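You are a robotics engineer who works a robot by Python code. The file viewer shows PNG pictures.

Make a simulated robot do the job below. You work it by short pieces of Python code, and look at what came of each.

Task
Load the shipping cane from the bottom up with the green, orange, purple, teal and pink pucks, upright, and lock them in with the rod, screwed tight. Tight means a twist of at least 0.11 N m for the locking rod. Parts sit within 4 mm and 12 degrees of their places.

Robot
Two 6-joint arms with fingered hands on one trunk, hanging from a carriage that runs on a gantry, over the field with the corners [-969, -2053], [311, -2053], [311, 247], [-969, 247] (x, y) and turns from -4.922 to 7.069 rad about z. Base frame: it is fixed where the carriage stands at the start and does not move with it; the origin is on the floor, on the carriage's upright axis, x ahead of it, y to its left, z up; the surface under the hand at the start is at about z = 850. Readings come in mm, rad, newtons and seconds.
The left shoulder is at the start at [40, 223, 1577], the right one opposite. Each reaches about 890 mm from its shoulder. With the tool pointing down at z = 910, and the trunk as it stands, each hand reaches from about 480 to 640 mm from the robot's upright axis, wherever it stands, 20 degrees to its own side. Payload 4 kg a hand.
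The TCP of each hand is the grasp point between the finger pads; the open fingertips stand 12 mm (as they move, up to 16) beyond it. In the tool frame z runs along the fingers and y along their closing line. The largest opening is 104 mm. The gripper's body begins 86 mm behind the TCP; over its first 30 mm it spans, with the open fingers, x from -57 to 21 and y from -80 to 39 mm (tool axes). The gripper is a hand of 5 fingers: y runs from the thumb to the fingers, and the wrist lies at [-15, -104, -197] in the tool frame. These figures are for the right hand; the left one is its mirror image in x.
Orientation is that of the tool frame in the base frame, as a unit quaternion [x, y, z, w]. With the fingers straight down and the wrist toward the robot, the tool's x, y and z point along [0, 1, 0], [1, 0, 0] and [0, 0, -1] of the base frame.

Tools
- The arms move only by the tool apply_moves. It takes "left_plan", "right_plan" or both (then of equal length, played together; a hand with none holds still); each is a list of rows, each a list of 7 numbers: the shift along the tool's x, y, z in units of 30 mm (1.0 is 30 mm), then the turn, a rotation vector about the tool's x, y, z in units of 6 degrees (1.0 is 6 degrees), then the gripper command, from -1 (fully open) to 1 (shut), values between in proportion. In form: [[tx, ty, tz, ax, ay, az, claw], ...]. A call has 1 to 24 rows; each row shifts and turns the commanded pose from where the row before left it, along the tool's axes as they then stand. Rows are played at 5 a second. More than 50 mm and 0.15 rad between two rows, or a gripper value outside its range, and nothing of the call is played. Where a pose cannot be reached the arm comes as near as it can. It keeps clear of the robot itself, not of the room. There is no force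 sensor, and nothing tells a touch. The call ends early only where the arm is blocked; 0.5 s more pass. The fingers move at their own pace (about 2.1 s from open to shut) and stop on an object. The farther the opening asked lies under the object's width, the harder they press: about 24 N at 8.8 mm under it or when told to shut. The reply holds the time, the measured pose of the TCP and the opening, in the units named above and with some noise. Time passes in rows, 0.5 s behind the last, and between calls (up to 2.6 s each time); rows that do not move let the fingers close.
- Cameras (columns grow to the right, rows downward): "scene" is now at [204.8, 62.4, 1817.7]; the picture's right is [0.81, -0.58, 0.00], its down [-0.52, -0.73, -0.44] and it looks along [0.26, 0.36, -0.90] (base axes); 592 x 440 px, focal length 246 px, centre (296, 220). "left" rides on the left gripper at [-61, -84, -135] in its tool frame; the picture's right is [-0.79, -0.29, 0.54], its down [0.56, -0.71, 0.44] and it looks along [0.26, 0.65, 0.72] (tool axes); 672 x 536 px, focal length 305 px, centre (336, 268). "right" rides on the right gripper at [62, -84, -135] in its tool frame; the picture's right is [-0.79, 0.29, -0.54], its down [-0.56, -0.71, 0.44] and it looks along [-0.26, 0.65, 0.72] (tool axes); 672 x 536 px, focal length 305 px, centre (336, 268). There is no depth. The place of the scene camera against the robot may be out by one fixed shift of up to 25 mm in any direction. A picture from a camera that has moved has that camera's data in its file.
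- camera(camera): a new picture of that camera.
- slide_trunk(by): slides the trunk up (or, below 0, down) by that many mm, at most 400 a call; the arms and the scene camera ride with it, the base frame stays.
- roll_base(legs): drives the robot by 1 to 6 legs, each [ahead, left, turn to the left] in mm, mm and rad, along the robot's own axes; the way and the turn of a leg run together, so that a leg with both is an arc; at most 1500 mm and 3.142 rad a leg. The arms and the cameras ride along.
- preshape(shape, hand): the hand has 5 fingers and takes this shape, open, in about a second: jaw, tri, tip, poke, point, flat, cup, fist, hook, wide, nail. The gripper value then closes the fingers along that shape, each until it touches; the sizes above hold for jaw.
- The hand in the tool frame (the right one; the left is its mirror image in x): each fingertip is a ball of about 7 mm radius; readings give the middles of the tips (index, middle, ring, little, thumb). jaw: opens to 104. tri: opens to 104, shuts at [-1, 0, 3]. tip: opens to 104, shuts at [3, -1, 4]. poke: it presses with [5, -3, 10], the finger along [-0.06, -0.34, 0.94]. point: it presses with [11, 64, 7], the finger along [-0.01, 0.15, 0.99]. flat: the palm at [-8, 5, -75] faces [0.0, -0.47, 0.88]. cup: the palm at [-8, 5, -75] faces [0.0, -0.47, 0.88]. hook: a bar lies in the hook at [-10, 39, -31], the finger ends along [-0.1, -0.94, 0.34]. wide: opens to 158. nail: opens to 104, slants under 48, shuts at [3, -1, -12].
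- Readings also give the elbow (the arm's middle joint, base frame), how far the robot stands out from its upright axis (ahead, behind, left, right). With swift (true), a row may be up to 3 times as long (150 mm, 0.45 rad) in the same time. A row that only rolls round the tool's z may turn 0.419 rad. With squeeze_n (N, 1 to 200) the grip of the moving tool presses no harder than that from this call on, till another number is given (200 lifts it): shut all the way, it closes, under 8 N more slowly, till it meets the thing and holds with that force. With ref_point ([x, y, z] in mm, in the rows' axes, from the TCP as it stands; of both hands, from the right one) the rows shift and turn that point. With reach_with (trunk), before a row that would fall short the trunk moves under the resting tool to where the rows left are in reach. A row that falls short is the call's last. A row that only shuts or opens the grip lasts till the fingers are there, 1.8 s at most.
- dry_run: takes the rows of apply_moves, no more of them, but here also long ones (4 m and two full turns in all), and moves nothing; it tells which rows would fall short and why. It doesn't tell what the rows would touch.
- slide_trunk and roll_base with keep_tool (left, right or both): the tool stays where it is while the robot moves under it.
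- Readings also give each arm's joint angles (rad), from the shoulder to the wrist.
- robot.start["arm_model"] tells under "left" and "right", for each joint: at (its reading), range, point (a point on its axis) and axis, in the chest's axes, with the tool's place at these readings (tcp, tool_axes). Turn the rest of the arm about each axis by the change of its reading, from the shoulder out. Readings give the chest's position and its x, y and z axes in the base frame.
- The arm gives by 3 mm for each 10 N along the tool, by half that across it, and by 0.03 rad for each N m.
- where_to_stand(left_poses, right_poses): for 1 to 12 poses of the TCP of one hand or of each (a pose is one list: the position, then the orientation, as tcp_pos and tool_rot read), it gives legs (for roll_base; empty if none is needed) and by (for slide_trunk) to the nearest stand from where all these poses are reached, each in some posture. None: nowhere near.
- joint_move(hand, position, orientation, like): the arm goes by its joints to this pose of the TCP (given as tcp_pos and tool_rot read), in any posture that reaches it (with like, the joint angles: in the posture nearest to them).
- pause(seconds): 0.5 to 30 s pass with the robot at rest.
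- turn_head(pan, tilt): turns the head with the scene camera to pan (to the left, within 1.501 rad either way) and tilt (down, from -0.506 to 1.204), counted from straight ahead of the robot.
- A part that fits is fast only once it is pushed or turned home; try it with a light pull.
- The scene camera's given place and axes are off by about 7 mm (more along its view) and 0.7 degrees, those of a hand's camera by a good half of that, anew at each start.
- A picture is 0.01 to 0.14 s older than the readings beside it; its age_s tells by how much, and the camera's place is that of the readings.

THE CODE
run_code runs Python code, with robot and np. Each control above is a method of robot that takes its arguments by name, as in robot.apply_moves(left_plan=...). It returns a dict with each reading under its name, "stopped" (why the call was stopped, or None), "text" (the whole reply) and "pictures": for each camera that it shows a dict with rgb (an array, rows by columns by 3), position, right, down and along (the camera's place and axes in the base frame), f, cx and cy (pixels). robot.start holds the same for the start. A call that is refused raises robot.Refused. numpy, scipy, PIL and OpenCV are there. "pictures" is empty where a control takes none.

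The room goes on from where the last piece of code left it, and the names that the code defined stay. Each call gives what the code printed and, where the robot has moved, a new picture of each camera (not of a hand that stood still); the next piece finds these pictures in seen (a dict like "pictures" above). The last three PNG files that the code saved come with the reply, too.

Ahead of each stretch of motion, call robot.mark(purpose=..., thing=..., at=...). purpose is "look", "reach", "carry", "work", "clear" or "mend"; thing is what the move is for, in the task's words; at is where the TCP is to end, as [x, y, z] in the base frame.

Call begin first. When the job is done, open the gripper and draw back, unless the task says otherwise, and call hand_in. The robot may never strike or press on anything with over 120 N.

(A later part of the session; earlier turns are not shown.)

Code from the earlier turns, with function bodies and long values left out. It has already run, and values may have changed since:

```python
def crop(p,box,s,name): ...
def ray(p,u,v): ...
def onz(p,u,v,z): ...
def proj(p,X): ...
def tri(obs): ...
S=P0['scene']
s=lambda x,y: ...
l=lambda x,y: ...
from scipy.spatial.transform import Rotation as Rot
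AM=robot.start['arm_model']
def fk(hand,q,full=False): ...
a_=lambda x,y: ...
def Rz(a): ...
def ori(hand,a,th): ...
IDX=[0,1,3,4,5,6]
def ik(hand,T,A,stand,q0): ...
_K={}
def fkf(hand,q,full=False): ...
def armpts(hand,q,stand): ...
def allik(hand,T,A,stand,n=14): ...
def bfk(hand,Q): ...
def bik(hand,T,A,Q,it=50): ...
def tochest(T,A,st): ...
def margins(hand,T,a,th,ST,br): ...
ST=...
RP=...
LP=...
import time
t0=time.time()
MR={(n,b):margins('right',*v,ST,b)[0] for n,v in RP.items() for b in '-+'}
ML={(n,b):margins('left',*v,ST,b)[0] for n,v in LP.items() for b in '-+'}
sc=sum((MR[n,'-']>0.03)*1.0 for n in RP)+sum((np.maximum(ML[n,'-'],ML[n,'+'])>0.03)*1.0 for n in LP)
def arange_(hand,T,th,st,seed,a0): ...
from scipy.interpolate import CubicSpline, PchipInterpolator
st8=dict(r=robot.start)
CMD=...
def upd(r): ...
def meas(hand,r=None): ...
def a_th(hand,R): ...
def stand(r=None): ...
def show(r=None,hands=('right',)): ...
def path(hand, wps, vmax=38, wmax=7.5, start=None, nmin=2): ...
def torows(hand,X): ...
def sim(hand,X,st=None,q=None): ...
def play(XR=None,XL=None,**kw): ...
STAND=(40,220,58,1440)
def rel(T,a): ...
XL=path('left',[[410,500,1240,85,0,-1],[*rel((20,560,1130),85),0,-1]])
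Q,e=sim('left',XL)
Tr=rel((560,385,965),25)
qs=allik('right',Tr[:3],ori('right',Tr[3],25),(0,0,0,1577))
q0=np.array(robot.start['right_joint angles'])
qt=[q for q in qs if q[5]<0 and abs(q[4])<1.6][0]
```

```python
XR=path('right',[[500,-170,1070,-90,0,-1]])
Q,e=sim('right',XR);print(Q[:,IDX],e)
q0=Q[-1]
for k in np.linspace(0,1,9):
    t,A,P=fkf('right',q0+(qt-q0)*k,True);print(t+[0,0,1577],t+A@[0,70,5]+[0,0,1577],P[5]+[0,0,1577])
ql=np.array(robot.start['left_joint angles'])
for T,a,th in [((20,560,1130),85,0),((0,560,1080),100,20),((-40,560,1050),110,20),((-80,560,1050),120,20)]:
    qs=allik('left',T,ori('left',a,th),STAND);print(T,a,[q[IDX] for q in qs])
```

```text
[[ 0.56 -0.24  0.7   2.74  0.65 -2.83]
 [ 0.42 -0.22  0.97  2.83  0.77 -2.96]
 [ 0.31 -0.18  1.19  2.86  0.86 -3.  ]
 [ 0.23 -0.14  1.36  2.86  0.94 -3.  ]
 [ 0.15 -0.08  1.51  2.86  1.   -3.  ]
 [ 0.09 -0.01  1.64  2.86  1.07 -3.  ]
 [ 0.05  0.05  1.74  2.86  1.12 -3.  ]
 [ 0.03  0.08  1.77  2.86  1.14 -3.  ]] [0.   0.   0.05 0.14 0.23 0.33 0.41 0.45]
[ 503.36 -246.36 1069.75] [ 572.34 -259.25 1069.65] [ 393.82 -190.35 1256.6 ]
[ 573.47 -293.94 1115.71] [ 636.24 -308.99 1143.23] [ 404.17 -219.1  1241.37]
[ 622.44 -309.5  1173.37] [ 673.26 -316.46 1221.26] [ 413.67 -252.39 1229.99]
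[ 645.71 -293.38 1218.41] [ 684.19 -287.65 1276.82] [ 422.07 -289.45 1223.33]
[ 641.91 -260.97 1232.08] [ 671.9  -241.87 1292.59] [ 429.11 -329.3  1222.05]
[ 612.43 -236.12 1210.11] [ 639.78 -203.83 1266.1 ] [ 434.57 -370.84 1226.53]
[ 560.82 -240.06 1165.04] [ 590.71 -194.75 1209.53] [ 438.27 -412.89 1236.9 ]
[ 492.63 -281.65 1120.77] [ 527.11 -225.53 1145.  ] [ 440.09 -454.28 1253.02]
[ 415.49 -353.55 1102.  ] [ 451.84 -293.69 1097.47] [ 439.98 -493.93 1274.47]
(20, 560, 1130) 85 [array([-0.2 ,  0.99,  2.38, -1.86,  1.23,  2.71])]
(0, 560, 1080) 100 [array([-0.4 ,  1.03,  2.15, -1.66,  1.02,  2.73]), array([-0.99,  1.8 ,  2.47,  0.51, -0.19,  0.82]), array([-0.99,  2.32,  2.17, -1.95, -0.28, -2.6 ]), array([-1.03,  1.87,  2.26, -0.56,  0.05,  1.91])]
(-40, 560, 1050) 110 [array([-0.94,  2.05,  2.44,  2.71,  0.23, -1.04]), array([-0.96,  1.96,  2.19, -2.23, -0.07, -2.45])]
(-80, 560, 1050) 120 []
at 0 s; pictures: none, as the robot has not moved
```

```python
XR=path('right',[[510,-130,1050,-112,0,-1]])
Q,e=sim('right',XR);print(Q[:,IDX],e)
q0=Q[-1]
for k in np.linspace(0,1,9):
    t,A,P=fkf('right',q0+(qt-q0)*k,True);print(t+[0,0,1577],t+A@[0,70,5]+[0,0,1577],P[5]+[0,0,1577])
XL=path('left',[[340,480,1230,100,0,-1]],nmin=len(XR))
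Q,e=sim('left',XL);print(Q[:,IDX],e)
print(robot.dry_run(left_plan=torows('left',XL),right_plan=torows('right',XR))['text'])
for z in (1000,1050,1100): print(onz(S,143,142,z))
```

```text
[[ 0.56 -0.25  0.7   2.7   0.66 -2.78]
 [ 0.42 -0.25  0.98  2.72  0.79 -2.82]
 [ 0.3  -0.24  1.2   2.72  0.89 -2.82]
 [ 0.21 -0.22  1.38  2.72  0.98 -2.8 ]
 [ 0.14 -0.2   1.53  2.73  1.06 -2.78]
 [ 0.09 -0.18  1.63  2.73  1.11 -2.75]
 [ 0.07 -0.17  1.67  2.73  1.13 -2.74]] [0. 0. 0. 0. 0. 0. 0.]
[ 509.7 -129.1 1049.9] [ 574.6  -155.32 1044.9 ] [ 407.26 -103.9  1247.19]
[ 581.32 -196.71 1087.04] [ 640.86 -225.97 1109.92] [ 415.23 -142.04 1226.59]
[ 630.73 -231.66 1142.78] [ 680.59 -252.99 1187.32] [ 422.78 -185.73 1211.33]
[ 652.97 -232.45 1190.81] [ 693.14 -239.92 1247.86] [ 429.56 -233.97 1202.53]
[ 647.05 -214.09 1209.98] [ 680.75 -205.51 1270.94] [ 435.21 -285.49 1201.08]
[ 615.21 -201.14 1194.05] [ 646.96 -175.83 1251.29] [ 439.37 -338.8  1207.54]
[ 561.88 -216.15 1154.49] [ 595.36 -174.48 1199.95] [ 441.71 -392.35 1222.09]
[ 492.93 -269.25 1115.25] [ 529.2  -214.4  1139.75] [ 441.98 -444.56 1244.58]
[ 415.49 -353.55 1102.  ] [ 451.84 -293.69 1097.47] [ 439.98 -493.93 1274.47]
[[-0.55  1.67  1.73 -1.82  0.38 -2.76]
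 [-0.62  1.76  1.79 -1.82  0.3  -2.66]
 [-0.75  2.05  1.99 -2.78  0.31 -1.36]
 [-0.7   1.85  1.93 -1.91  0.25 -2.43]
 [-0.43  1.4   1.98 -1.82  0.68 -2.82]
 [-0.66  1.76  2.02 -1.8   0.38 -2.57]
 [-0.42  1.38  2.04 -1.83  0.76 -2.79]] [0.1  0.29 0.39 0.51 0.65 0.76 0.74]
left hand would fall short: row 1, 2, 3, 4, 5, 6, 7 (row 1: the arm can't take that pose from this posture; short by 7.0 mm and 0.017 rad; the last pose is in reach with the trunk moved by -450.0 mm; with reach_with the robot looks for a place from which the rows are in reach)
right hand would fall short: row 2, 3, 4, 5, 6, 7 (row 2: the arm would meet the robot's body; short by 8.0 mm and 0.017 rad; another posture of the arm reaches the last pose; with reach_with the robot looks for a place from which the rows are in reach)
left fingertips at the last pose, as now bent (base frame): [[399.0, 479.0, 1227.0], [396.0, 500.0, 1226.0], [392.0, 521.0, 1229.0], [384.0, 544.0, 1247.0], [281.0, 470.0, 1228.0]]
right fingertips at the last pose, as now bent (base frame): [[568.0, -141.0, 1048.0], [561.0, -161.0, 1047.0], [554.0, -180.0, 1051.0], [541.0, -201.0, 1069.0], [456.0, -107.0, 1049.0]]
[ 116.03 1089.94 1000.  ]
[ 121.46 1027.11 1050.  ]
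[ 126.89  964.28 1100.  ]
at 0 s; pictures: scene
```

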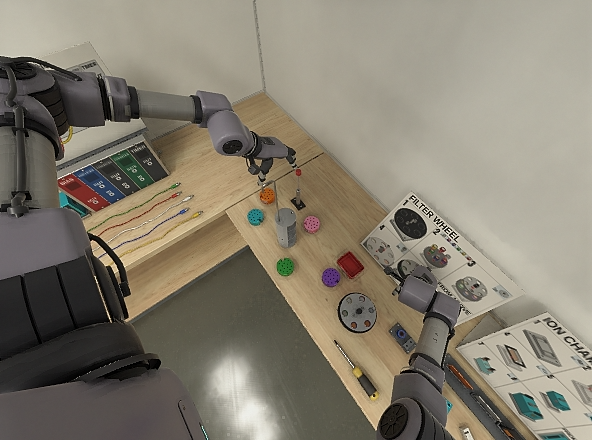

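```python
import re
def rows_from_poses(hand,poses,g=-1):
    p,R,_=CMD[hand];rows=[]
    for p2,R2 in poses:
        rows.append([float(v) for v in [*(R.T@(p2-p)/30),*(np.degrees(Rot.from_matrix(R.T@R2).as_rotvec())/6),g]]);p,R=p2,R2
    return rows
qr=np.array(robot.start['right_joint angles'])
def probe(j1,j4,j5=2.66):
    qa=qr.copy();qa[1]=0.3;qa[3]=j4;qa[5]=.9;qa[6]=-2.5;qa[4]=j5
    qb=qa.copy();qb[0]=j1
    Qs=[qr+(qa-qr)*k for k in (.25,.5,.75,1)]+[qa+(qb-qa)*k for k in (.25,.5,.75,1)]
    j2s=np.linspace(.2,-.38,16)
    for j2 in j2s:
        q=qb.copy();q[1]=j2;Qs.append(q)
    ps=[(fkf('right',q)[0]+[0,0,1577],fkf('right',q)[1]) for q in Qs]
    t=robot.dry_run(right_plan=rows_from_poses('right',ps))['text']
    m=re.search(r'\(row (\d+): ([^;]*)',t)
    return (round(j2s[int(m.group(1))-9],2) if int(m.group(1))>8 else 'early',m.group(2)) if m else t[:60]
for j4 in (1.0,1.8):
    for j1 in (-.9,-.6,-.3,0,.2,.4,.6,.8):
        try: print(j4,j1,probe(j1,j4))
        except Exception as ex: print(j4,j1,ex)
```

```text
1.0 -0.9 (np.float64(-0.19), "the arm would meet the robot's body")
1.0 -0.6 (np.float64(-0.19), "the arm would meet the robot's body")
1.0 -0.3 (np.float64(-0.23), "the arm would meet the robot's body")
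1.0 0 (np.float64(-0.23), "the arm would meet the robot's body")
1.0 0.2 (np.float64(-0.23), "the arm would meet the robot's body")
1.0 0.4 (np.float64(-0.26), "the arm would meet the robot's body")
1.0 0.6 (np.float64(-0.34), "the arm would meet the robot's body")
1.0 0.8 (np.float64(-0.38), "the arm would meet the robot's body")
1.8 -0.9 (np.float64(-0.19), "the arm would meet the robot's body")
1.8 -0.6 (np.float64(-0.19), "the arm would meet the robot's body")
1.8 -0.3 (np.float64(-0.23), "the arm would meet the robot's body")
1.8 0 (np.float64(-0.23), "the arm would meet the robot's body")
1.8 0.2 (np.float64(-0.23), "the arm would meet the robot's body")
1.8 0.4 (np.float64(-0.26), "the arm would meet the robot's body")
1.8 0.6 (np.float64(-0.34), "the arm would meet the robot's body")
1.8 0.8 (np.float64(-0.38), "the arm would meet the robot's body")
at 0 s; pictures: scene
```

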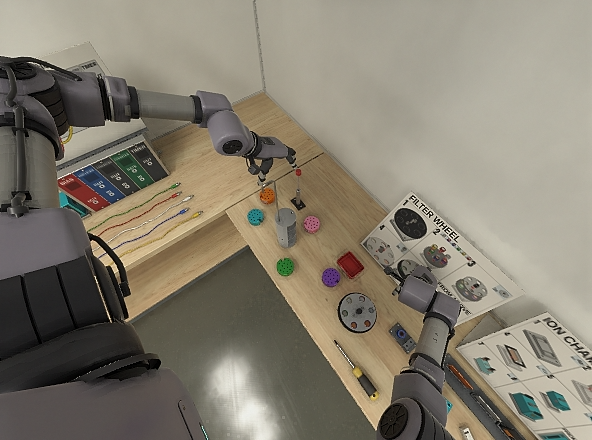

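```python
def j2min(j1): return np.interp(j1,[-.6,-.3,.2,.4,.6,.8],[-.15,-.18,-.19,-.22,-.30,-.35])
RG=np.array(AM['right']['range'])
def qmarg(Q):
    Q=np.atleast_2d(Q);m=np.minimum(Q-RG[:,0],RG[:,1]-Q);m[:,3]=np.minimum(m[:,3],Q[:,3]-.35);m[:,1]=np.minimum(Q[:,1]-j2min(Q[:,0]),1.3-Q[:,1]);return m[:,IDX].min(1)
def marg2(T,a,th,ST):
    Tc,Ac=tochest(T,ori('right',a,th),ST);best=np.full(len(ST),-1.)
    for sd in [(0.8,-1,-.5),(-.9,-1,.8)]:
        Q,e=bik('right',Tc,Ac,np.tile([0,0.1,0,1.4,*sd],(len(ST),1)).astype(float),26)
        m=qmarg(Q);m[(e>3e-3)|(Q[:,5]>-.1)|(np.abs(Q[:,4])>2.3)]=-1;best=np.maximum(best,m)
    return best
ST=np.array([(x,y,p,z) for x in range(-100,210,50) for y in (50,100,150,200,245) for p in range(50,111,10) for z in (1300,1360,1420,1480)],float)
RP=dict(insLo=((415,417,868),0,45),insLoOut=((500,417,868),0,45),insHi=((415,417,1000),0,45),pinkA=((527,405,868),30,25),park=((520,300,868),-100,25),parkG=((520,300,868),10,45),greenA=((331,320,868),0,25),greenB=((331,320,868),-90,25),greenC=((331,320,868),-20,45),orangeA=((450,635,868),30,10),stage=((520,400,868),-100,25),purple=((450,183,868),-75,45),teal=((352,577,868),-95,45),rod=((551,532,1060),0,35),rodUp=((440,417,1230),0,35),screw1=((440,417,1040),30,35),screw2=((440,417,1040),-60,35))
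MR={n:marg2(*v,ST) for n,v in RP.items()}
sc=sum((MR[n]>0.02)*1.0 for n in RP)
for i in np.argsort(-sc)[:25]:
    print(ST[i],sc[i],[n for n in RP if MR[n][i]<=.02])
```

```text
[  50.  100.   90. 1480.] 14.0 ['greenB', 'purple', 'rodUp']
[  50.  100.   70. 1360.] 14.0 ['greenB', 'purple', 'teal']
[  50.   50.   70. 1360.] 14.0 ['greenB', 'orangeA', 'teal']
[  50.   50.   70. 1300.] 14.0 ['greenB', 'orangeA', 'teal']
[  50.  200.   60. 1420.] 14.0 ['greenB', 'purple', 'teal']
[   0.  200.   60. 1360.] 14.0 ['greenB', 'purple', 'teal']
[   0.  200.   60. 1420.] 14.0 ['greenB', 'purple', 'teal']
[   0.  100.   70. 1300.] 14.0 ['greenB', 'purple', 'teal']
[   0.   50.   70. 1360.] 14.0 ['greenB', 'orangeA', 'teal']
[   0.   50.   70. 1300.] 14.0 ['greenB', 'orangeA', 'teal']
[ -50.  200.   70. 1420.] 14.0 ['purple', 'rodUp', 'screw2']
[ -50.  200.   60. 1360.] 14.0 ['greenB', 'purple', 'teal']
[  50.  150.   60. 1480.] 13.0 ['greenB', 'orangeA', 'purple', 'teal']
[  50.  150.   70. 1420.] 13.0 ['greenB', 'purple', 'teal', 'rodUp']
[  50.  150.   80. 1480.] 13.0 ['greenB', 'purple', 'teal', 'rodUp']
[  50.  100.   70. 1420.] 13.0 ['greenB', 'orangeA', 'purple', 'teal']
[ 100.   50.   90. 1420.] 13.0 ['greenB', 'purple', 'teal', 'rodUp']
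[   0.  245.   50. 1360.] 13.0 ['greenB', 'purple', 'teal', 'screw1']
[   0.  245.   70. 1480.] 13.0 ['parkG', 'purple', 'teal', 'rodUp']
[   0.  245.   60. 1420.] 13.0 ['greenB', 'purple', 'teal', 'rodUp']
[  50.  200.   70. 1420.] 13.0 ['greenB', 'purple', 'teal', 'rodUp']
[  50.  200.   60. 1480.] 13.0 ['greenB', 'orangeA', 'purple', 'teal']
[   0.  100.   70. 1420.] 13.0 ['greenB', 'orangeA', 'purple', 'teal']
[  50.  245.   60. 1420.] 13.0 ['greenB', 'purple', 'teal', 'rodUp']
[  50.  200.   80. 1480.] 13.0 ['greenB', 'purple', 'teal', 'rodUp']
at 0 s; pictures: none, as the robot has not moved
```

```python
STAND=(50,130,68,1390)
print({n:round(float(marg2(*v,np.array([STAND],float))[0]),2) for n,v in RP.items()})
XR=path('right',[[520,-165,1040,-115,0,-1]])
Q,e=sim('right',XR);print(Q[:,IDX],e)
print(robot.dry_run(right_plan=torows('right',XR))['text'])
Tr=rel((530,340,985),10);print(Tr)
qs=allik('right',Tr[:3],ori('right',Tr[3],25),(0,0,0,1577));print(qs)
qt=[q for q in qs if q[5]<0 and abs(q[4])<1.8][0]
q0=Q[-1]
for k in np.linspace(0,1,9):
    t,A,P=fkf('right',q0+(qt-q0)*k,True);print(t+[0,0,1577],t+A@[0,70,5]+[0,0,1577],P[5]+[0,0,1577],P[3]+[0,0,1577])
```

```text
{'insLo': 0.61, 'insLoOut': 0.73, 'insHi': 0.49, 'pinkA': 0.44, 'park': 0.23, 'parkG': 0.54, 'greenA': 0.35, 'greenB': -1.0, 'greenC': 0.43, 'orangeA': 0.37, 'stage': 0.12, 'purple': -1.0, 'teal': -1.0, 'rod': 0.49, 'rodUp': 0.0, 'screw1': 0.27, 'screw2': 0.1}
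[[ 0.58 -0.25  0.67  2.7   0.65 -2.77]
 [ 0.45 -0.23  0.92  2.72  0.76 -2.81]
 [ 0.35 -0.22  1.11  2.74  0.85 -2.8 ]
 [ 0.27 -0.19  1.26  2.74  0.93 -2.78]
 [ 0.21 -0.16  1.39  2.75  1.   -2.75]
 [ 0.15 -0.13  1.51  2.76  1.07 -2.71]
 [ 0.12 -0.1   1.58  2.77  1.11 -2.68]
 [ 0.1  -0.08  1.61  2.78  1.13 -2.67]] [0. 0. 0. 0. 0. 0. 0. 0.]
right hand would fall short: row 3, 4, 5, 6 (row 3: the arm would meet the robot's body; short by 9.0 mm and 0.017 rad; another posture of the arm reaches the last pose; with reach_with the robot looks for a place from which the rows are in reach)
right fingertips at the last pose, as now bent (base frame): [[578.0, -179.0, 1038.0], [570.0, -199.0, 1037.0], [561.0, -218.0, 1041.0], [547.0, -238.0, 1059.0], [467.0, -140.0, 1039.0]]
[np.float64(374.51977429866304), np.float64(-366.3808655747165), np.float64(1172.0), -58]
[array([-0.21,  1.  ,  0.  ,  1.53, -1.36,  1.08,  2.41]), array([-0.29,  1.13,  0.  ,  1.96,  1.66, -0.93, -0.29]), array([-1.12,  2.26,  0.  ,  1.61, -2.45, -0.62, -1.84])]
[ 519.7 -164.1 1039.9] [ 583.14 -193.68 1034.9 ] [ 418.72 -133.58 1237.19] [ 106.   -195.02 1239.07]
[ 556.6  -261.32 1066.41] [ 613.38 -298.01 1085.26] [ 403.85 -194.87 1215.76] [  89.34 -247.12 1235.95]
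[ 580.77 -325.32 1116.31] [ 629.47 -358.48 1154.44] [ 387.73 -255.95 1205.61] [  72.49 -298.67 1241.51]
[ 589.47 -350.41 1169.06] [ 632.41 -374.11 1219.24] [ 371.87 -314.7  1206.85] [  56.62 -348.48 1255.58]
[ 579.7  -344.73 1205.86] [ 621.55 -356.15 1261.03] [ 357.68 -368.98 1218.92] [  42.89 -395.42 1277.67]
[ 549.77 -326.44 1217.26] [ 595.43 -323.61 1270.48] [ 346.41 -416.71 1240.68] [  32.32 -438.41 1307.05]
[ 501.2  -315.94 1206.21] [ 553.44 -297.48 1249.28] [ 339.01 -456.04 1270.38] [  25.8  -476.46 1342.71]
[ 439.73 -327.84 1185.62] [ 497.42 -295.41 1208.95] [ 335.99 -485.47 1305.82] [  24.   -508.69 1383.46]
[ 374.52 -366.38 1172.  ] [ 432.76 -327.49 1167.47] [ 337.4  -503.95 1344.48] [  27.4  -534.38 1427.94]
at 0 s; pictures: scene
```

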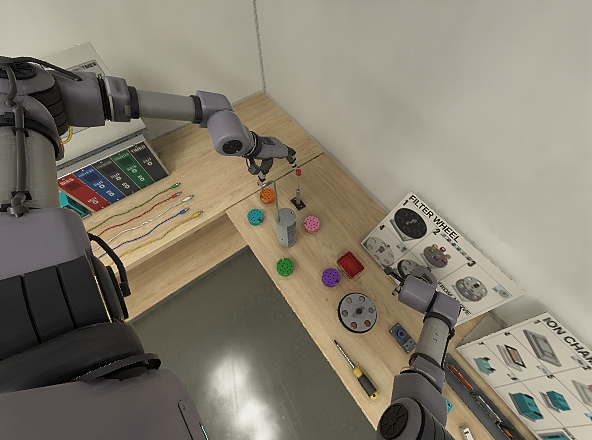

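```python
def j2min(j1): return np.interp(j1,[-.6,-.3,.2,.4,.6,.8],[-.11,-.13,-.13,-.20,-.26,-.32])
ST=np.array([(x,y,p,z) for x in (0,40,80) for y in (100,140,180,220) for p in (58,64,70,76) for z in (1380,1410,1440)],float)
use=['insLo','insLoOut','insHi','pinkA','park','parkG','greenA','greenC','orangeA','stage']
M=np.array([marg2(*RP[n],ST) for n in use])
for i in np.argsort(-M.min(0))[:10]: print(ST[i],M[:,i])
STAND=(40,160,66,1410)
Tr=rel((530,340,985),10);print(Tr)
qs=allik('right',Tr[:3],ori('right',Tr[3],25),(0,0,0,1577));print(qs)
qt=[q for q in qs if q[5]<0 and abs(q[4])<1.8][0]
q0=qr
for k in np.linspace(0,.6,13):
    t,A,P=fkf('right',q0+(qt-q0)*k,True);pts=np.array([t+A@v+[0,0,1577] for v in ([11,66,8],[-31,66,5],[-55,62,-18])])
    print(t+[0,0,1577],((646+.62*(pts[:,2]-850)-pts[:,0])*.85))
```

```text
[   0.  180.   70. 1440.] [0.7  0.62 0.4  0.51 0.42 0.52 0.52 0.49 0.3  0.29]
[   0.  180.   70. 1410.] [0.68 0.62 0.29 0.49 0.46 0.47 0.42 0.42 0.45 0.31]
[   0.  220.   64. 1380.] [0.67 0.61 0.27 0.4  0.49 0.44 0.31 0.37 0.37 0.27]
[   0.  220.   64. 1410.] [0.7  0.66 0.38 0.42 0.44 0.49 0.41 0.44 0.37 0.26]
[   0.  140.   70. 1380.] [0.7  0.64 0.38 0.44 0.42 0.46 0.36 0.45 0.36 0.26]
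[   0.  220.   64. 1440.] [0.65 0.63 0.48 0.44 0.41 0.45 0.51 0.5  0.38 0.25]
[  40.  140.   76. 1410.] [0.68 0.58 0.25 0.61 0.35 0.4  0.38 0.39 0.45 0.24]
[  40.  140.   76. 1440.] [0.69 0.64 0.38 0.63 0.32 0.49 0.47 0.45 0.43 0.23]
[  40.  220.   70. 1440.] [0.71 0.62 0.29 0.6  0.37 0.48 0.39 0.35 0.36 0.23]
[   0.  220.   70. 1440.] [0.66 0.61 0.23 0.54 0.45 0.49 0.41 0.39 0.45 0.34]
[np.float64(363.7391374828103), np.float64(-374.4246784912304), np.float64(1152.0), -56]
[array([-0.23,  0.97,  0.  ,  1.48, -1.35,  1.11,  2.31]), array([-0.3 ,  1.1 ,  0.  ,  1.91,  1.68, -0.97, -0.39])]
[622.31   7.42 980.68] [28.68 30.25 45.75]
[642.86 -46.68 974.73] [10.67 15.78 34.86]
[ 658.23 -100.59  973.6 ] [ 0.88  8.48 30.38]
[ 668.61 -152.74  977.26] [-1.28  7.75 31.68]
[ 674.31 -201.66  985.38] [ 3.34 12.81 37.96]
[ 675.72 -246.09  997.37] [13.72 22.71 48.35]
[ 673.27 -285.03 1012.44] [28.74 36.47 61.94]
[ 667.38 -317.81 1029.61] [47.28 53.11 77.84]
[ 658.38 -344.11 1047.87] [68.3  71.7  95.22]
[ 646.54 -363.96 1066.16] [ 90.87  91.45 113.38]
[ 632.06 -377.71 1083.55] [114.26 111.73 131.74]
[ 615.02 -386.02 1099.27] [137.94 132.11 149.95]
[ 595.48 -389.75 1112.74] [161.59 152.36 167.8 ]
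at 0 s; pictures: none, as the robot has not moved
```

```python
STAND=(0,190,68,1430)
XR=path('right',[[570,-110,1005,-104,0,-1],[520,-220,1045,-120,0,-1]])
Q,e=sim('right',XR);print(Q[:,IDX],e)
t=robot.dry_run(right_plan=torows('right',XR))['text'];print(t)
Tr=rel((530,340,985),10);print(Tr)
qs=allik('right',Tr[:3],ori('right',Tr[3],25),(0,0,0,1577));print(qs)
qt=[q for q in qs if q[5]<0 and abs(q[4])<1.8][0]
q0=Q[-1]
for k in np.linspace(0,1,9):
    t_,A,P=fkf('right',q0+(qt-q0)*k,True);print(t_+[0,0,1577],t_+A@[0,70,5]+[0,0,1577],P[5]+[0,0,1577],P[3]+[0,0,1577])
```

```text
[[ 0.59 -0.24  0.65  2.7   0.64 -2.77]
 [ 0.46 -0.22  0.88  2.74  0.74 -2.81]
 [ 0.37 -0.19  1.06  2.77  0.82 -2.82]
 [ 0.3  -0.15  1.21  2.79  0.89 -2.79]
 [ 0.24 -0.11  1.33  2.8   0.96 -2.76]
 [ 0.19 -0.07  1.44  2.82  1.03 -2.71]
 [ 0.15 -0.02  1.54  2.84  1.11 -2.65]
 [ 0.12  0.03  1.61  2.85  1.16 -2.6 ]
 [ 0.11  0.05  1.63  2.85  1.19 -2.58]] [0. 0. 0. 0. 0. 0. 0. 0. 0.]
every row is in reach
right fingertips at the last pose, as now bent (base frame): [[576.0, -239.0, 1043.0], [566.0, -258.0, 1042.0], [556.0, -276.0, 1046.0], [540.0, -295.0, 1064.0], [469.0, -190.0, 1044.0]]
[np.float64(337.6190726954514), np.float64(-435.2164539080106), np.float64(1132.0), -58]
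[array([-0.34,  1.05,  0.  ,  1.35, -1.14,  1.06,  2.1 ]), array([-0.43,  1.25,  0.  ,  1.75,  1.99, -0.85, -0.67])]
Traceback (most recent call last):
  File "code14", line 8, in <module>
    qt=[q for q in qs if q[5]<0 and abs(q[4])<1.8][0]
       ~~~~~~~~~~~~~~~~~~~~~~~~~~~~~~~~~~~~~~~~~~~^^^
IndexError: list index out of range
at 0 s; pictures: scene
```

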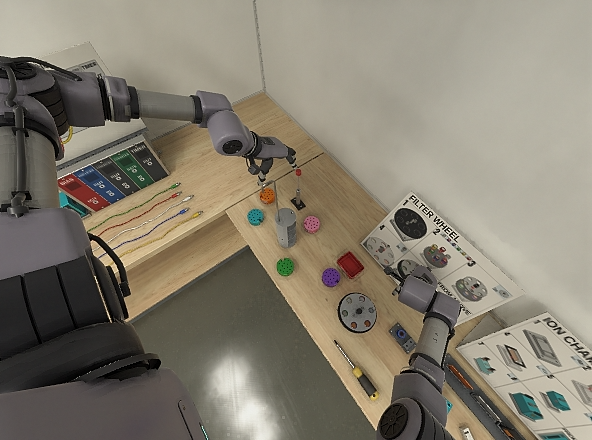

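```python
STAND=(30,170,66,1430)
print(np.array([marg2(*RP[n],np.array([STAND],float))[0] for n in use]))
Tr=rel((525,365,975),12);print(Tr)
qs=allik('right',Tr[:3],ori('right',Tr[3],25),(0,0,0,1577));print(qs)
qt=[q for q in qs if q[5]<0 and abs(q[4])<1.9][0]
q0=Q[-1]
for k in np.linspace(0,1,9):
    t_,A,P=fkf('right',q0+(qt-q0)*k,True);print(t_+[0,0,1577],t_+A@[0,70,5]+[0,0,1577],P[5]+[0,0,1577],P[3]+[0,0,1577])
robot.mark(purpose='reach',thing='pink puck',at=[527,405,868])
r=play(XR);show(r)
Rt=ori('right',Tr[3],25)
r=upd(robot.joint_move(hand='right',position=[float(v) for v in Tr[:3]],orientation=Rot.from_matrix(Rt).as_quat().tolist(),like=qt.tolist()))
CMD['right']=[np.array(Tr[:3]),Rt,-1.];show(r)
```

```text
[0.57 0.66 0.59 0.46 0.28 0.55 0.43 0.54 0.29 0.14]
[np.float64(379.4760025628283), np.float64(-372.8913561333064), np.float64(1122.0), -54]
[array([-0.1 ,  0.84,  0.  ,  1.34, -1.48,  1.22,  2.24]), array([-0.15,  0.89,  0.  ,  1.78,  1.55, -1.16, -0.47])]
[ 519.7 -219.1 1044.9] [ 580.32 -254.1  1039.9 ] [ 421.77 -179.89 1242.19] [ 108.95 -238.48 1238.86]
[ 565.86 -294.3  1077.74] [ 620.75 -333.34 1097.44] [ 412.04 -224.11 1224.25] [  97.34 -274.82 1240.31]
[ 597.09 -337.94 1128.13] [ 644.81 -371.43 1167.2 ] [ 401.42 -270.21 1212.87] [  85.71 -310.56 1245.98]
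[ 609.72 -346.74 1175.5 ] [ 652.22 -369.33 1226.57] [ 390.48 -317.   1208.7 ] [  74.49 -345.33 1255.78]
[ 600.97 -330.75 1202.16] [ 642.31 -339.8  1258.14] [ 379.83 -363.14 1212.06] [  64.04 -378.71 1269.57]
[ 569.9  -309.01 1200.49] [ 614.39 -302.76 1254.4 ] [ 370.11 -407.17 1222.92] [  54.73 -410.35 1287.14]
[ 518.49 -301.72 1175.72] [ 568.68 -279.26 1219.33] [ 361.92 -447.65 1240.86] [  46.91 -439.87 1308.2 ]
[ 452.25 -322.3  1143.23] [ 507.3  -285.8  1166.94] [ 355.78 -483.23 1265.08] [  40.87 -466.95 1332.42]
[ 379.48 -372.89 1122.  ] [ 434.87 -330.04 1117.47] [ 352.04 -512.72 1294.48] [  36.88 -491.29 1359.41]
right [ 518.9 -219.9 1045.8] a,th,roll [-119.9     0.04    0.16] gap 103.7 err [-1.1  0.1  0.8] q [ 0.11  0.04  1.64  2.85  1.19 -2.58]
stopped None t 2.3 stand [   0.4   -0.9    0.  1577.1]
right [ 380.  -373.3 1122.1] a,th,roll [-54.14  24.68  -0.17] gap 103.8 err [ 0.52 -0.41  0.1 ] q [-0.16  0.9   1.78  1.55 -1.15 -0.47]
stopped None t 5.6 stand [   0.3   -0.9    0.  1577.1]
at 6 s; pictures: scene, right
```

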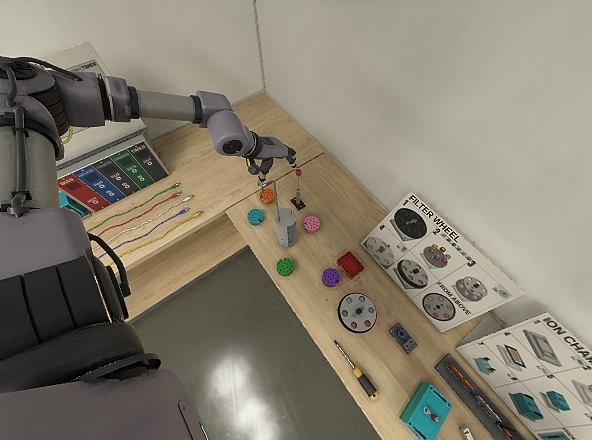

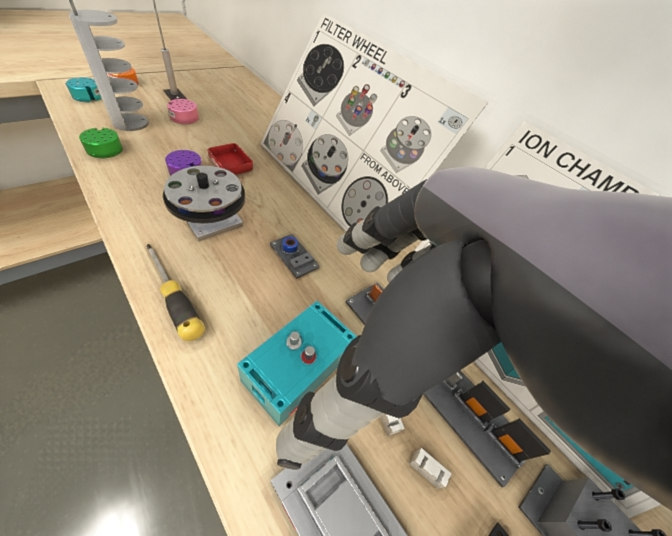

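```python
PIC={}
def snap(name,cam='right',n=4):
    ims=[robot.camera(camera=cam)['pictures'][cam] for i in range(n)]
    p=dict(ims[0]);p['rgb']=np.mean([i['rgb'] for i in ims],0).round().astype(np.uint8)
    for k in ('position','right','down','along'): p[k]=np.mean([i[k] for i in ims],0)
    p['sd']=np.std([i['position'] for i in ims],0)
    PIC[name]=p;return p
p=snap('r1');print(p['position'],p['sd'])
crop(p,(50,0,270,250),5,'a.png')
```

```text
[ 310.6 -422.9 1270.4] [0. 0. 0.]
at 6 s; pictures: a.png
```

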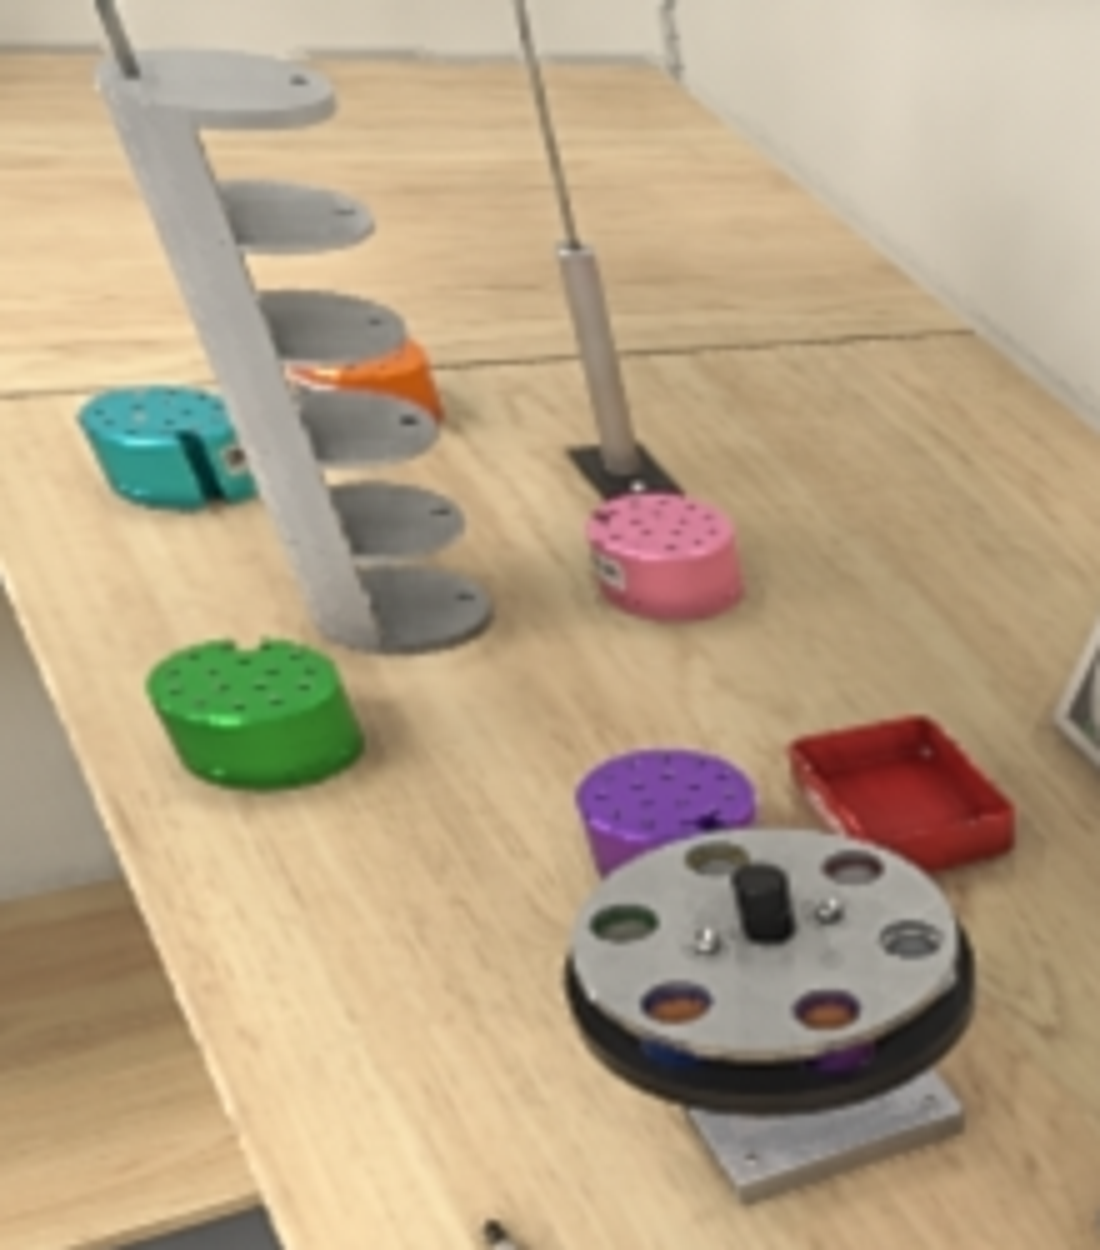

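```python
R1=PIC['r1'];r1=lambda x,y:(R1,50+x/5,y/5)
print('cane top',tri([r1(217,82),l(650,412)]))
print('holder top',tri([r1(577,251),l(246,277)]))
print('teal',tri([r1(160,411),l(421,785)]))
print('teal notch',tri([r1(187,432),l(470,742)]))
print('screw',tri([r1(638,487),l(360,309)]))
print('hole top',tri([r1(298,80),s(432,436)]))
H=tri([r1(298,80),s(432,436)])[0]
def ony(p,u,v,y):
    o,d=ray(p,u,v); return o+d*(y-o[1])/d[1]
for xy in [(298,80),(346,211),(378,322),(408,421),(441,512),(464,597)]: print(ony(*r1(*xy),412))
for n,a,b in [('green',(243,683),(391,756)),('pink',(660,523),(552,501)),('purple',(666,795),(667,820)),('teal',(160,411),(212,458))]: print(n,tri([r1(*a),s(*b)]),onz(*r1(*a),884))
print('wheel',tri([r1(765,875),a_(398,777)]))
```

```text
cane top (array([ 408.68,  416.44, 1056.86]), [array([-2.1,  0.3]), array([-2.8, -4.4])])
holder top (array([552.45, 530.98, 961.49]), [array([-1.1,  0.6]), array([-1., -2.])])
teal (array([355.95, 574.02, 888.83]), [array([-1.6,  0. ]), array([-1.2, -3.1])])
teal notch (array([362.09, 547.48, 889.1 ]), [array([-1.4,  0.1]), array([-1.2, -2.7])])
screw (array([551.46, 508.19, 859.37]), [array([-0.8,  0.4]), array([-0.7, -1.4])])
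hole top (array([ 431.22,  394.78, 1062.85]), [array([-2.6,  0.6]), array([ 1.1, -0.8])])
[ 438.53  412.   1059.57]
[ 440.73  412.   1017.54]
[439.56 412.   978.17]
[438.99 412.   939.69]
[440.62 412.   900.89]
[438.96 412.   861.85]
green (array([327.75, 295.47, 896.36]), [array([-3.8,  1.1]), array([ 1.4, -1.1])]) [335.45 321.3  884.  ]
pink (array([519.14, 376.83, 899.55]), [array([-2.7,  0.9]), array([ 1.4, -0.9])]) [535.71 413.62 884.  ]
purple (array([442.74, 160.19, 899.05]), [array([-2.7,  1. ]), array([ 1.2, -0.8])]) [454.16 185.5  884.  ]
teal (array([348.62, 542.96, 899.22]), [array([-4.3,  1. ]), array([ 1.8, -1.3])]) [359.76 586.37 884.  ]
wheel (array([431.23,  12.37, 959.22]), [array([-3.4,  1.4]), array([ 1.4, -0.9])])
at 6 s; pictures: none, as the robot has not moved
```

```python
def resync(hands=('left','right')):
    for h in hands:
        p,R=meas(h);CMD[h]=[p,R,CMD[h][2]]
def leg_to(x,y,psi):
    s0=stand();d=np.radians(psi-s0[2]);v=Rz(-s0[2]-np.degrees(d)/2)@np.array([x-s0[0],y-s0[1],0])/np.sinc(d/2/np.pi)
    return [float(v[0]),float(v[1]),float(d)]
lg=leg_to(*STAND[:3]);print(lg)
r=upd(robot.roll_base(legs=[lg]));resync();show(r,('left','right'))
r=upd(robot.turn_head(pan=-0.62,tilt=1.1))
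print(r['text'])
```

```text
[124.77222077766413, 134.46499029943365, 1.1519173063162575]
left [-226.   764.1 1216.7] a,th,roll [155.65   0.11  -0.02] gap 103.6 err [0. 0. 0.] q [-0.48  1.59  1.71 -1.82  0.46 -2.84]
right [ 528.7  366.9 1122.2] a,th,roll [11.64 24.72 -0.03] gap 103.8 err [0. 0. 0.] q [-0.16  0.89  1.78  1.55 -1.15 -0.47]
stopped None t 8.9 stand [  32.9   170.9    65.81 1577.7 ]
time: 11.0
left_tcp_pos: [-226.2, 764.2, 1216.9]
left_tool_rot: [0.211, 0.978, 0.0, 0.001]
left_finger_gap: 103.6
left_shape: jaw
left_fingertips: [[-11.1, 57.8, 3.2], [10.0, 58.9, 4.0], [30.7, 59.5, 0.4], [55.5, 55.8, -18.0], [-0.3, -58.8, 2.3]]
left_joint angles: [-0.482, 1.592, 0.0, 1.705, -1.822, 0.459, -2.84]
left_elbow: [-454.9, 466.0, 1567.6]
right_tcp_pos: [528.6, 367.3, 1122.3]
right_tool_rot: [-0.099, 0.972, -0.022, -0.213]
right_finger_gap: 103.8
right_shape: jaw
right_fingertips: [[11.6, 57.8, 2.8], [-10.8, 58.7, 4.3], [-30.4, 58.8, -0.1], [-55.1, 54.8, -18.1], [-0.6, -58.7, 2.2]]
right_joint angles: [-0.157, 0.894, 0.0, 1.785, 1.548, -1.152, -0.469]
right_elbow: [496.0, 5.1, 1362.4]
trunk travel left (down, up): [-750.0, 50.0]
robot x, y, heading: [34.0, 170.5, 1.143]
stands out: [510.0, 94.0, 633.0, 565.0]
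chest position: [32.8, 171.1, 1577.7]
chest axes: [[0.4096, 0.9123, 0.0], [-0.9123, 0.4096, 0.0], [0.0, 0.0, 1.0]]
head pan, tilt: [-0.62, 1.101]
at 11 s; pictures: scene, right, left
```

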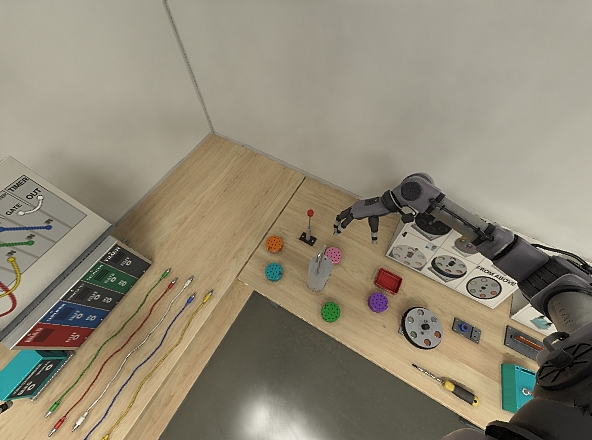

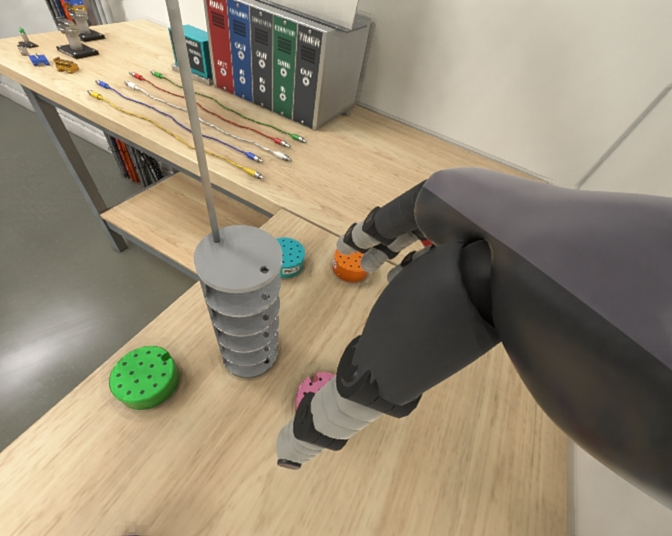

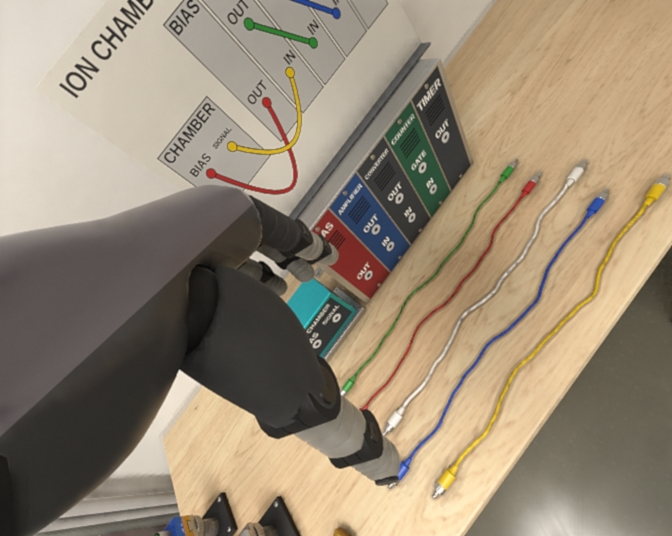

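```python
snap('r2');snap('s2','scene')
r=upd(robot.preshape(shape='tri',hand='right'));print(r['right_fingertips'],r['right_finger_gap'])
r=upd(robot.slide_trunk(by=-147));resync();show(r,('left','right'))
p=snap('r3');snap('s3','scene')
crop(PIC['r2'],(90,200,400,430),4,'a.png')
crop(PIC['s3'],(240,170,460,350),5,'b.png')
```

```text
[[11.6, 57.8, 2.8], [-10.8, 58.7, 4.3], [-25.1, -6.8, -51.8], [-41.3, -9.4, -55.4], [-0.6, -58.7, 2.2]] 103.6
left [-227.   764.3 1070. ] a,th,roll [155.65   0.11  -0.02] gap 103.6 err [0. 0. 0.] q [-0.48  1.59  1.71 -1.82  0.46 -2.84]
right [529.3 364.5 974.4] a,th,roll [11.64 24.72 -0.03] gap 103.6 err [0. 0. 0.] q [-0.16  0.9   1.78  1.55 -1.15 -0.47]
stopped None t 14.3 stand [  33.1   172.1    65.82 1430.7 ]
at 14 s; pictures: scene, right, left, a.png, b.png
```

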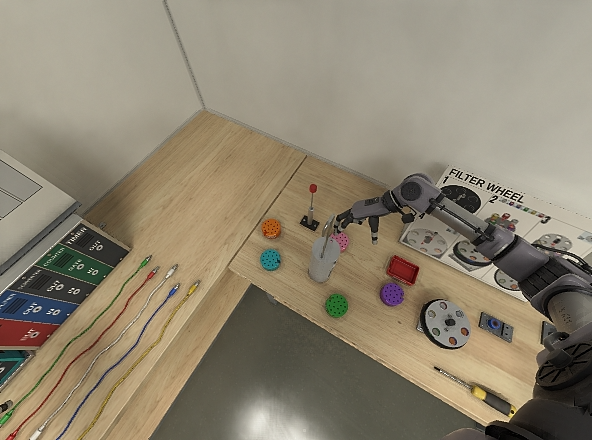

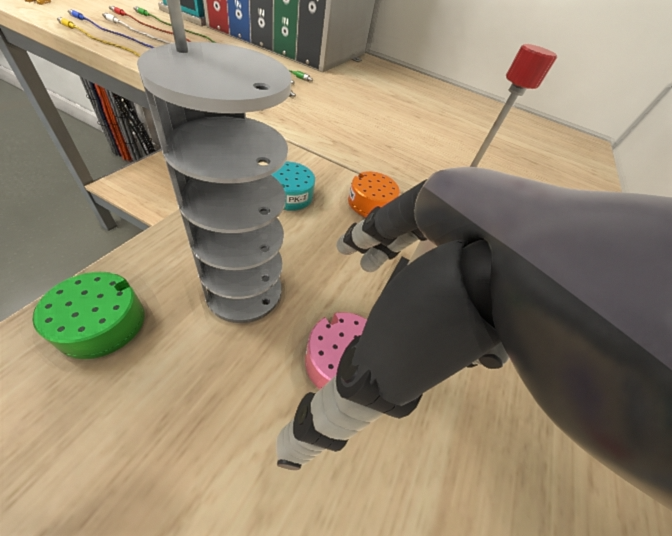

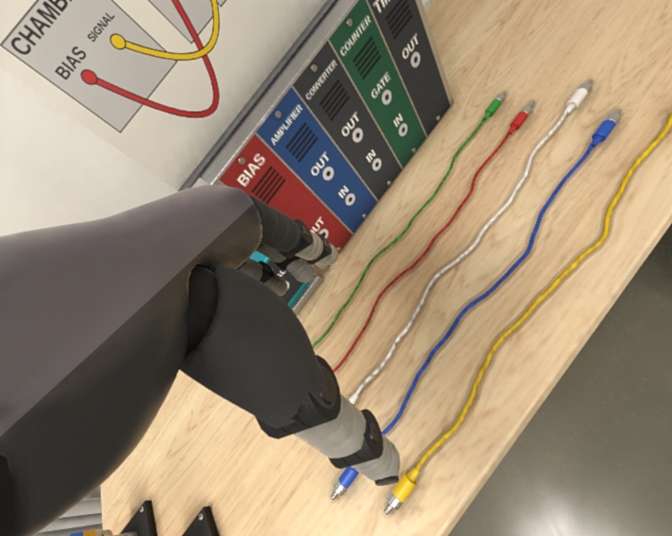

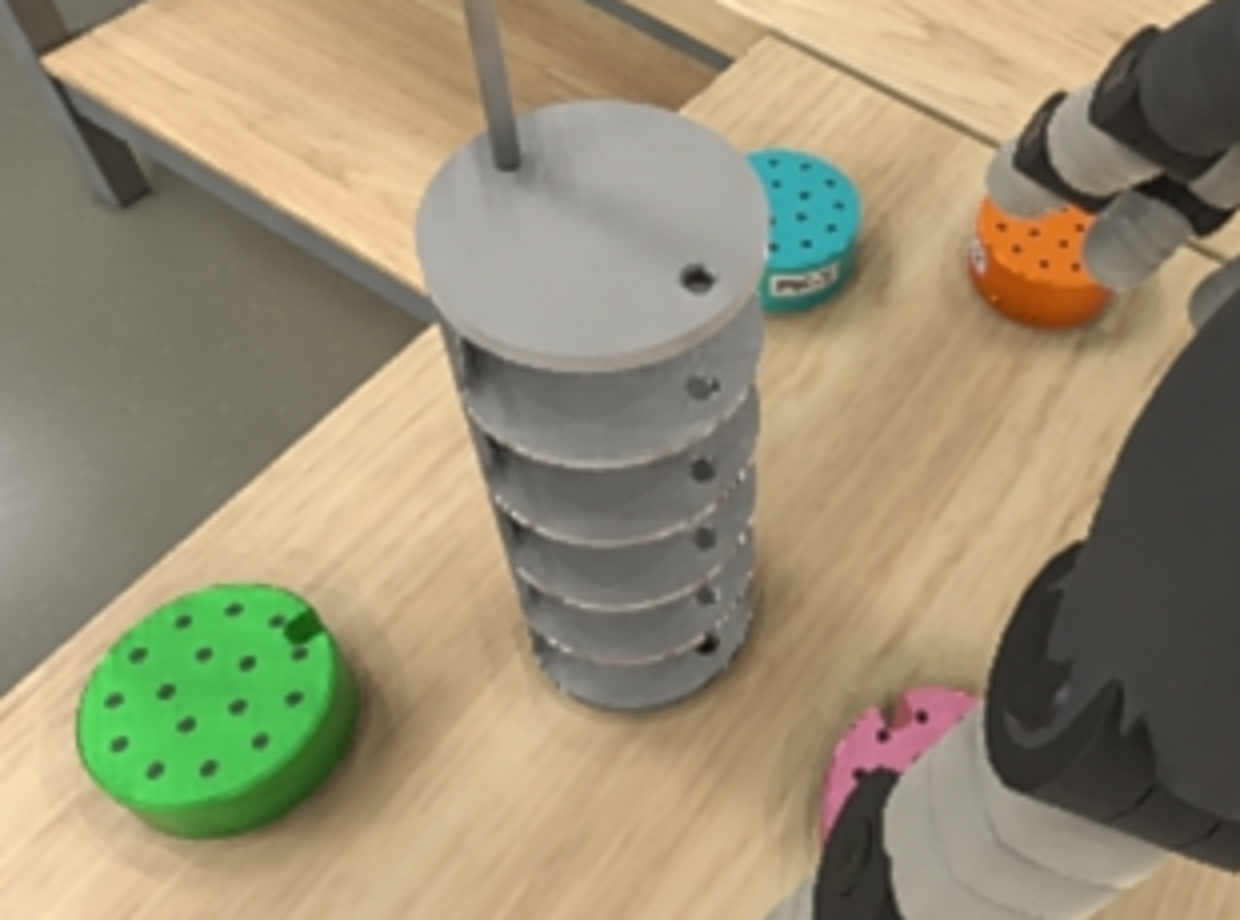

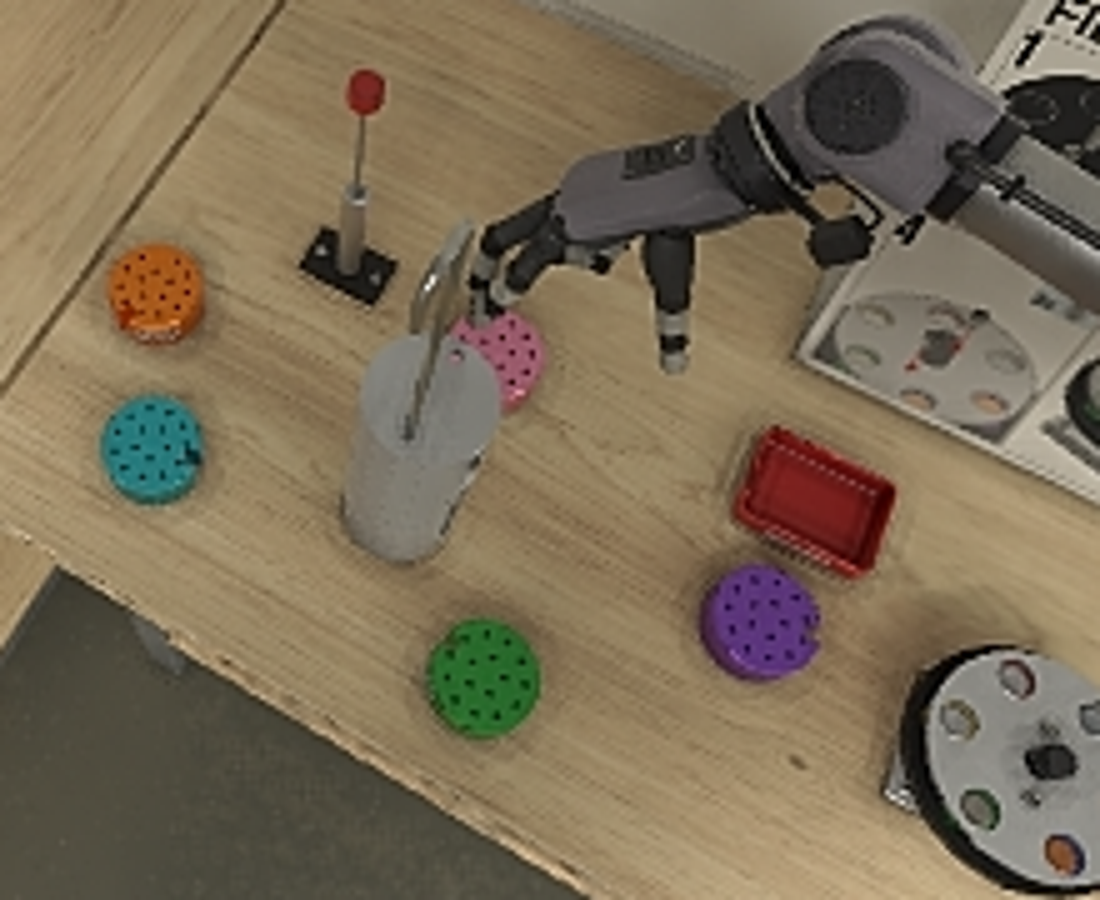

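```python
crop(PIC['r3'],(120,20,330,340),4,'a.png')
crop(PIC['r3'],(20,260,160,370),8,'b.png')
crop(PIC['r3'],(260,150,420,400),5,'c.png')
print(PIC['r3']['position'],PIC['r2']['position'])
```

```text
[ 545.   282.7 1123.5] [ 545.   283.5 1270.2]
at 14 s; pictures: a.png, b.png, c.png
```

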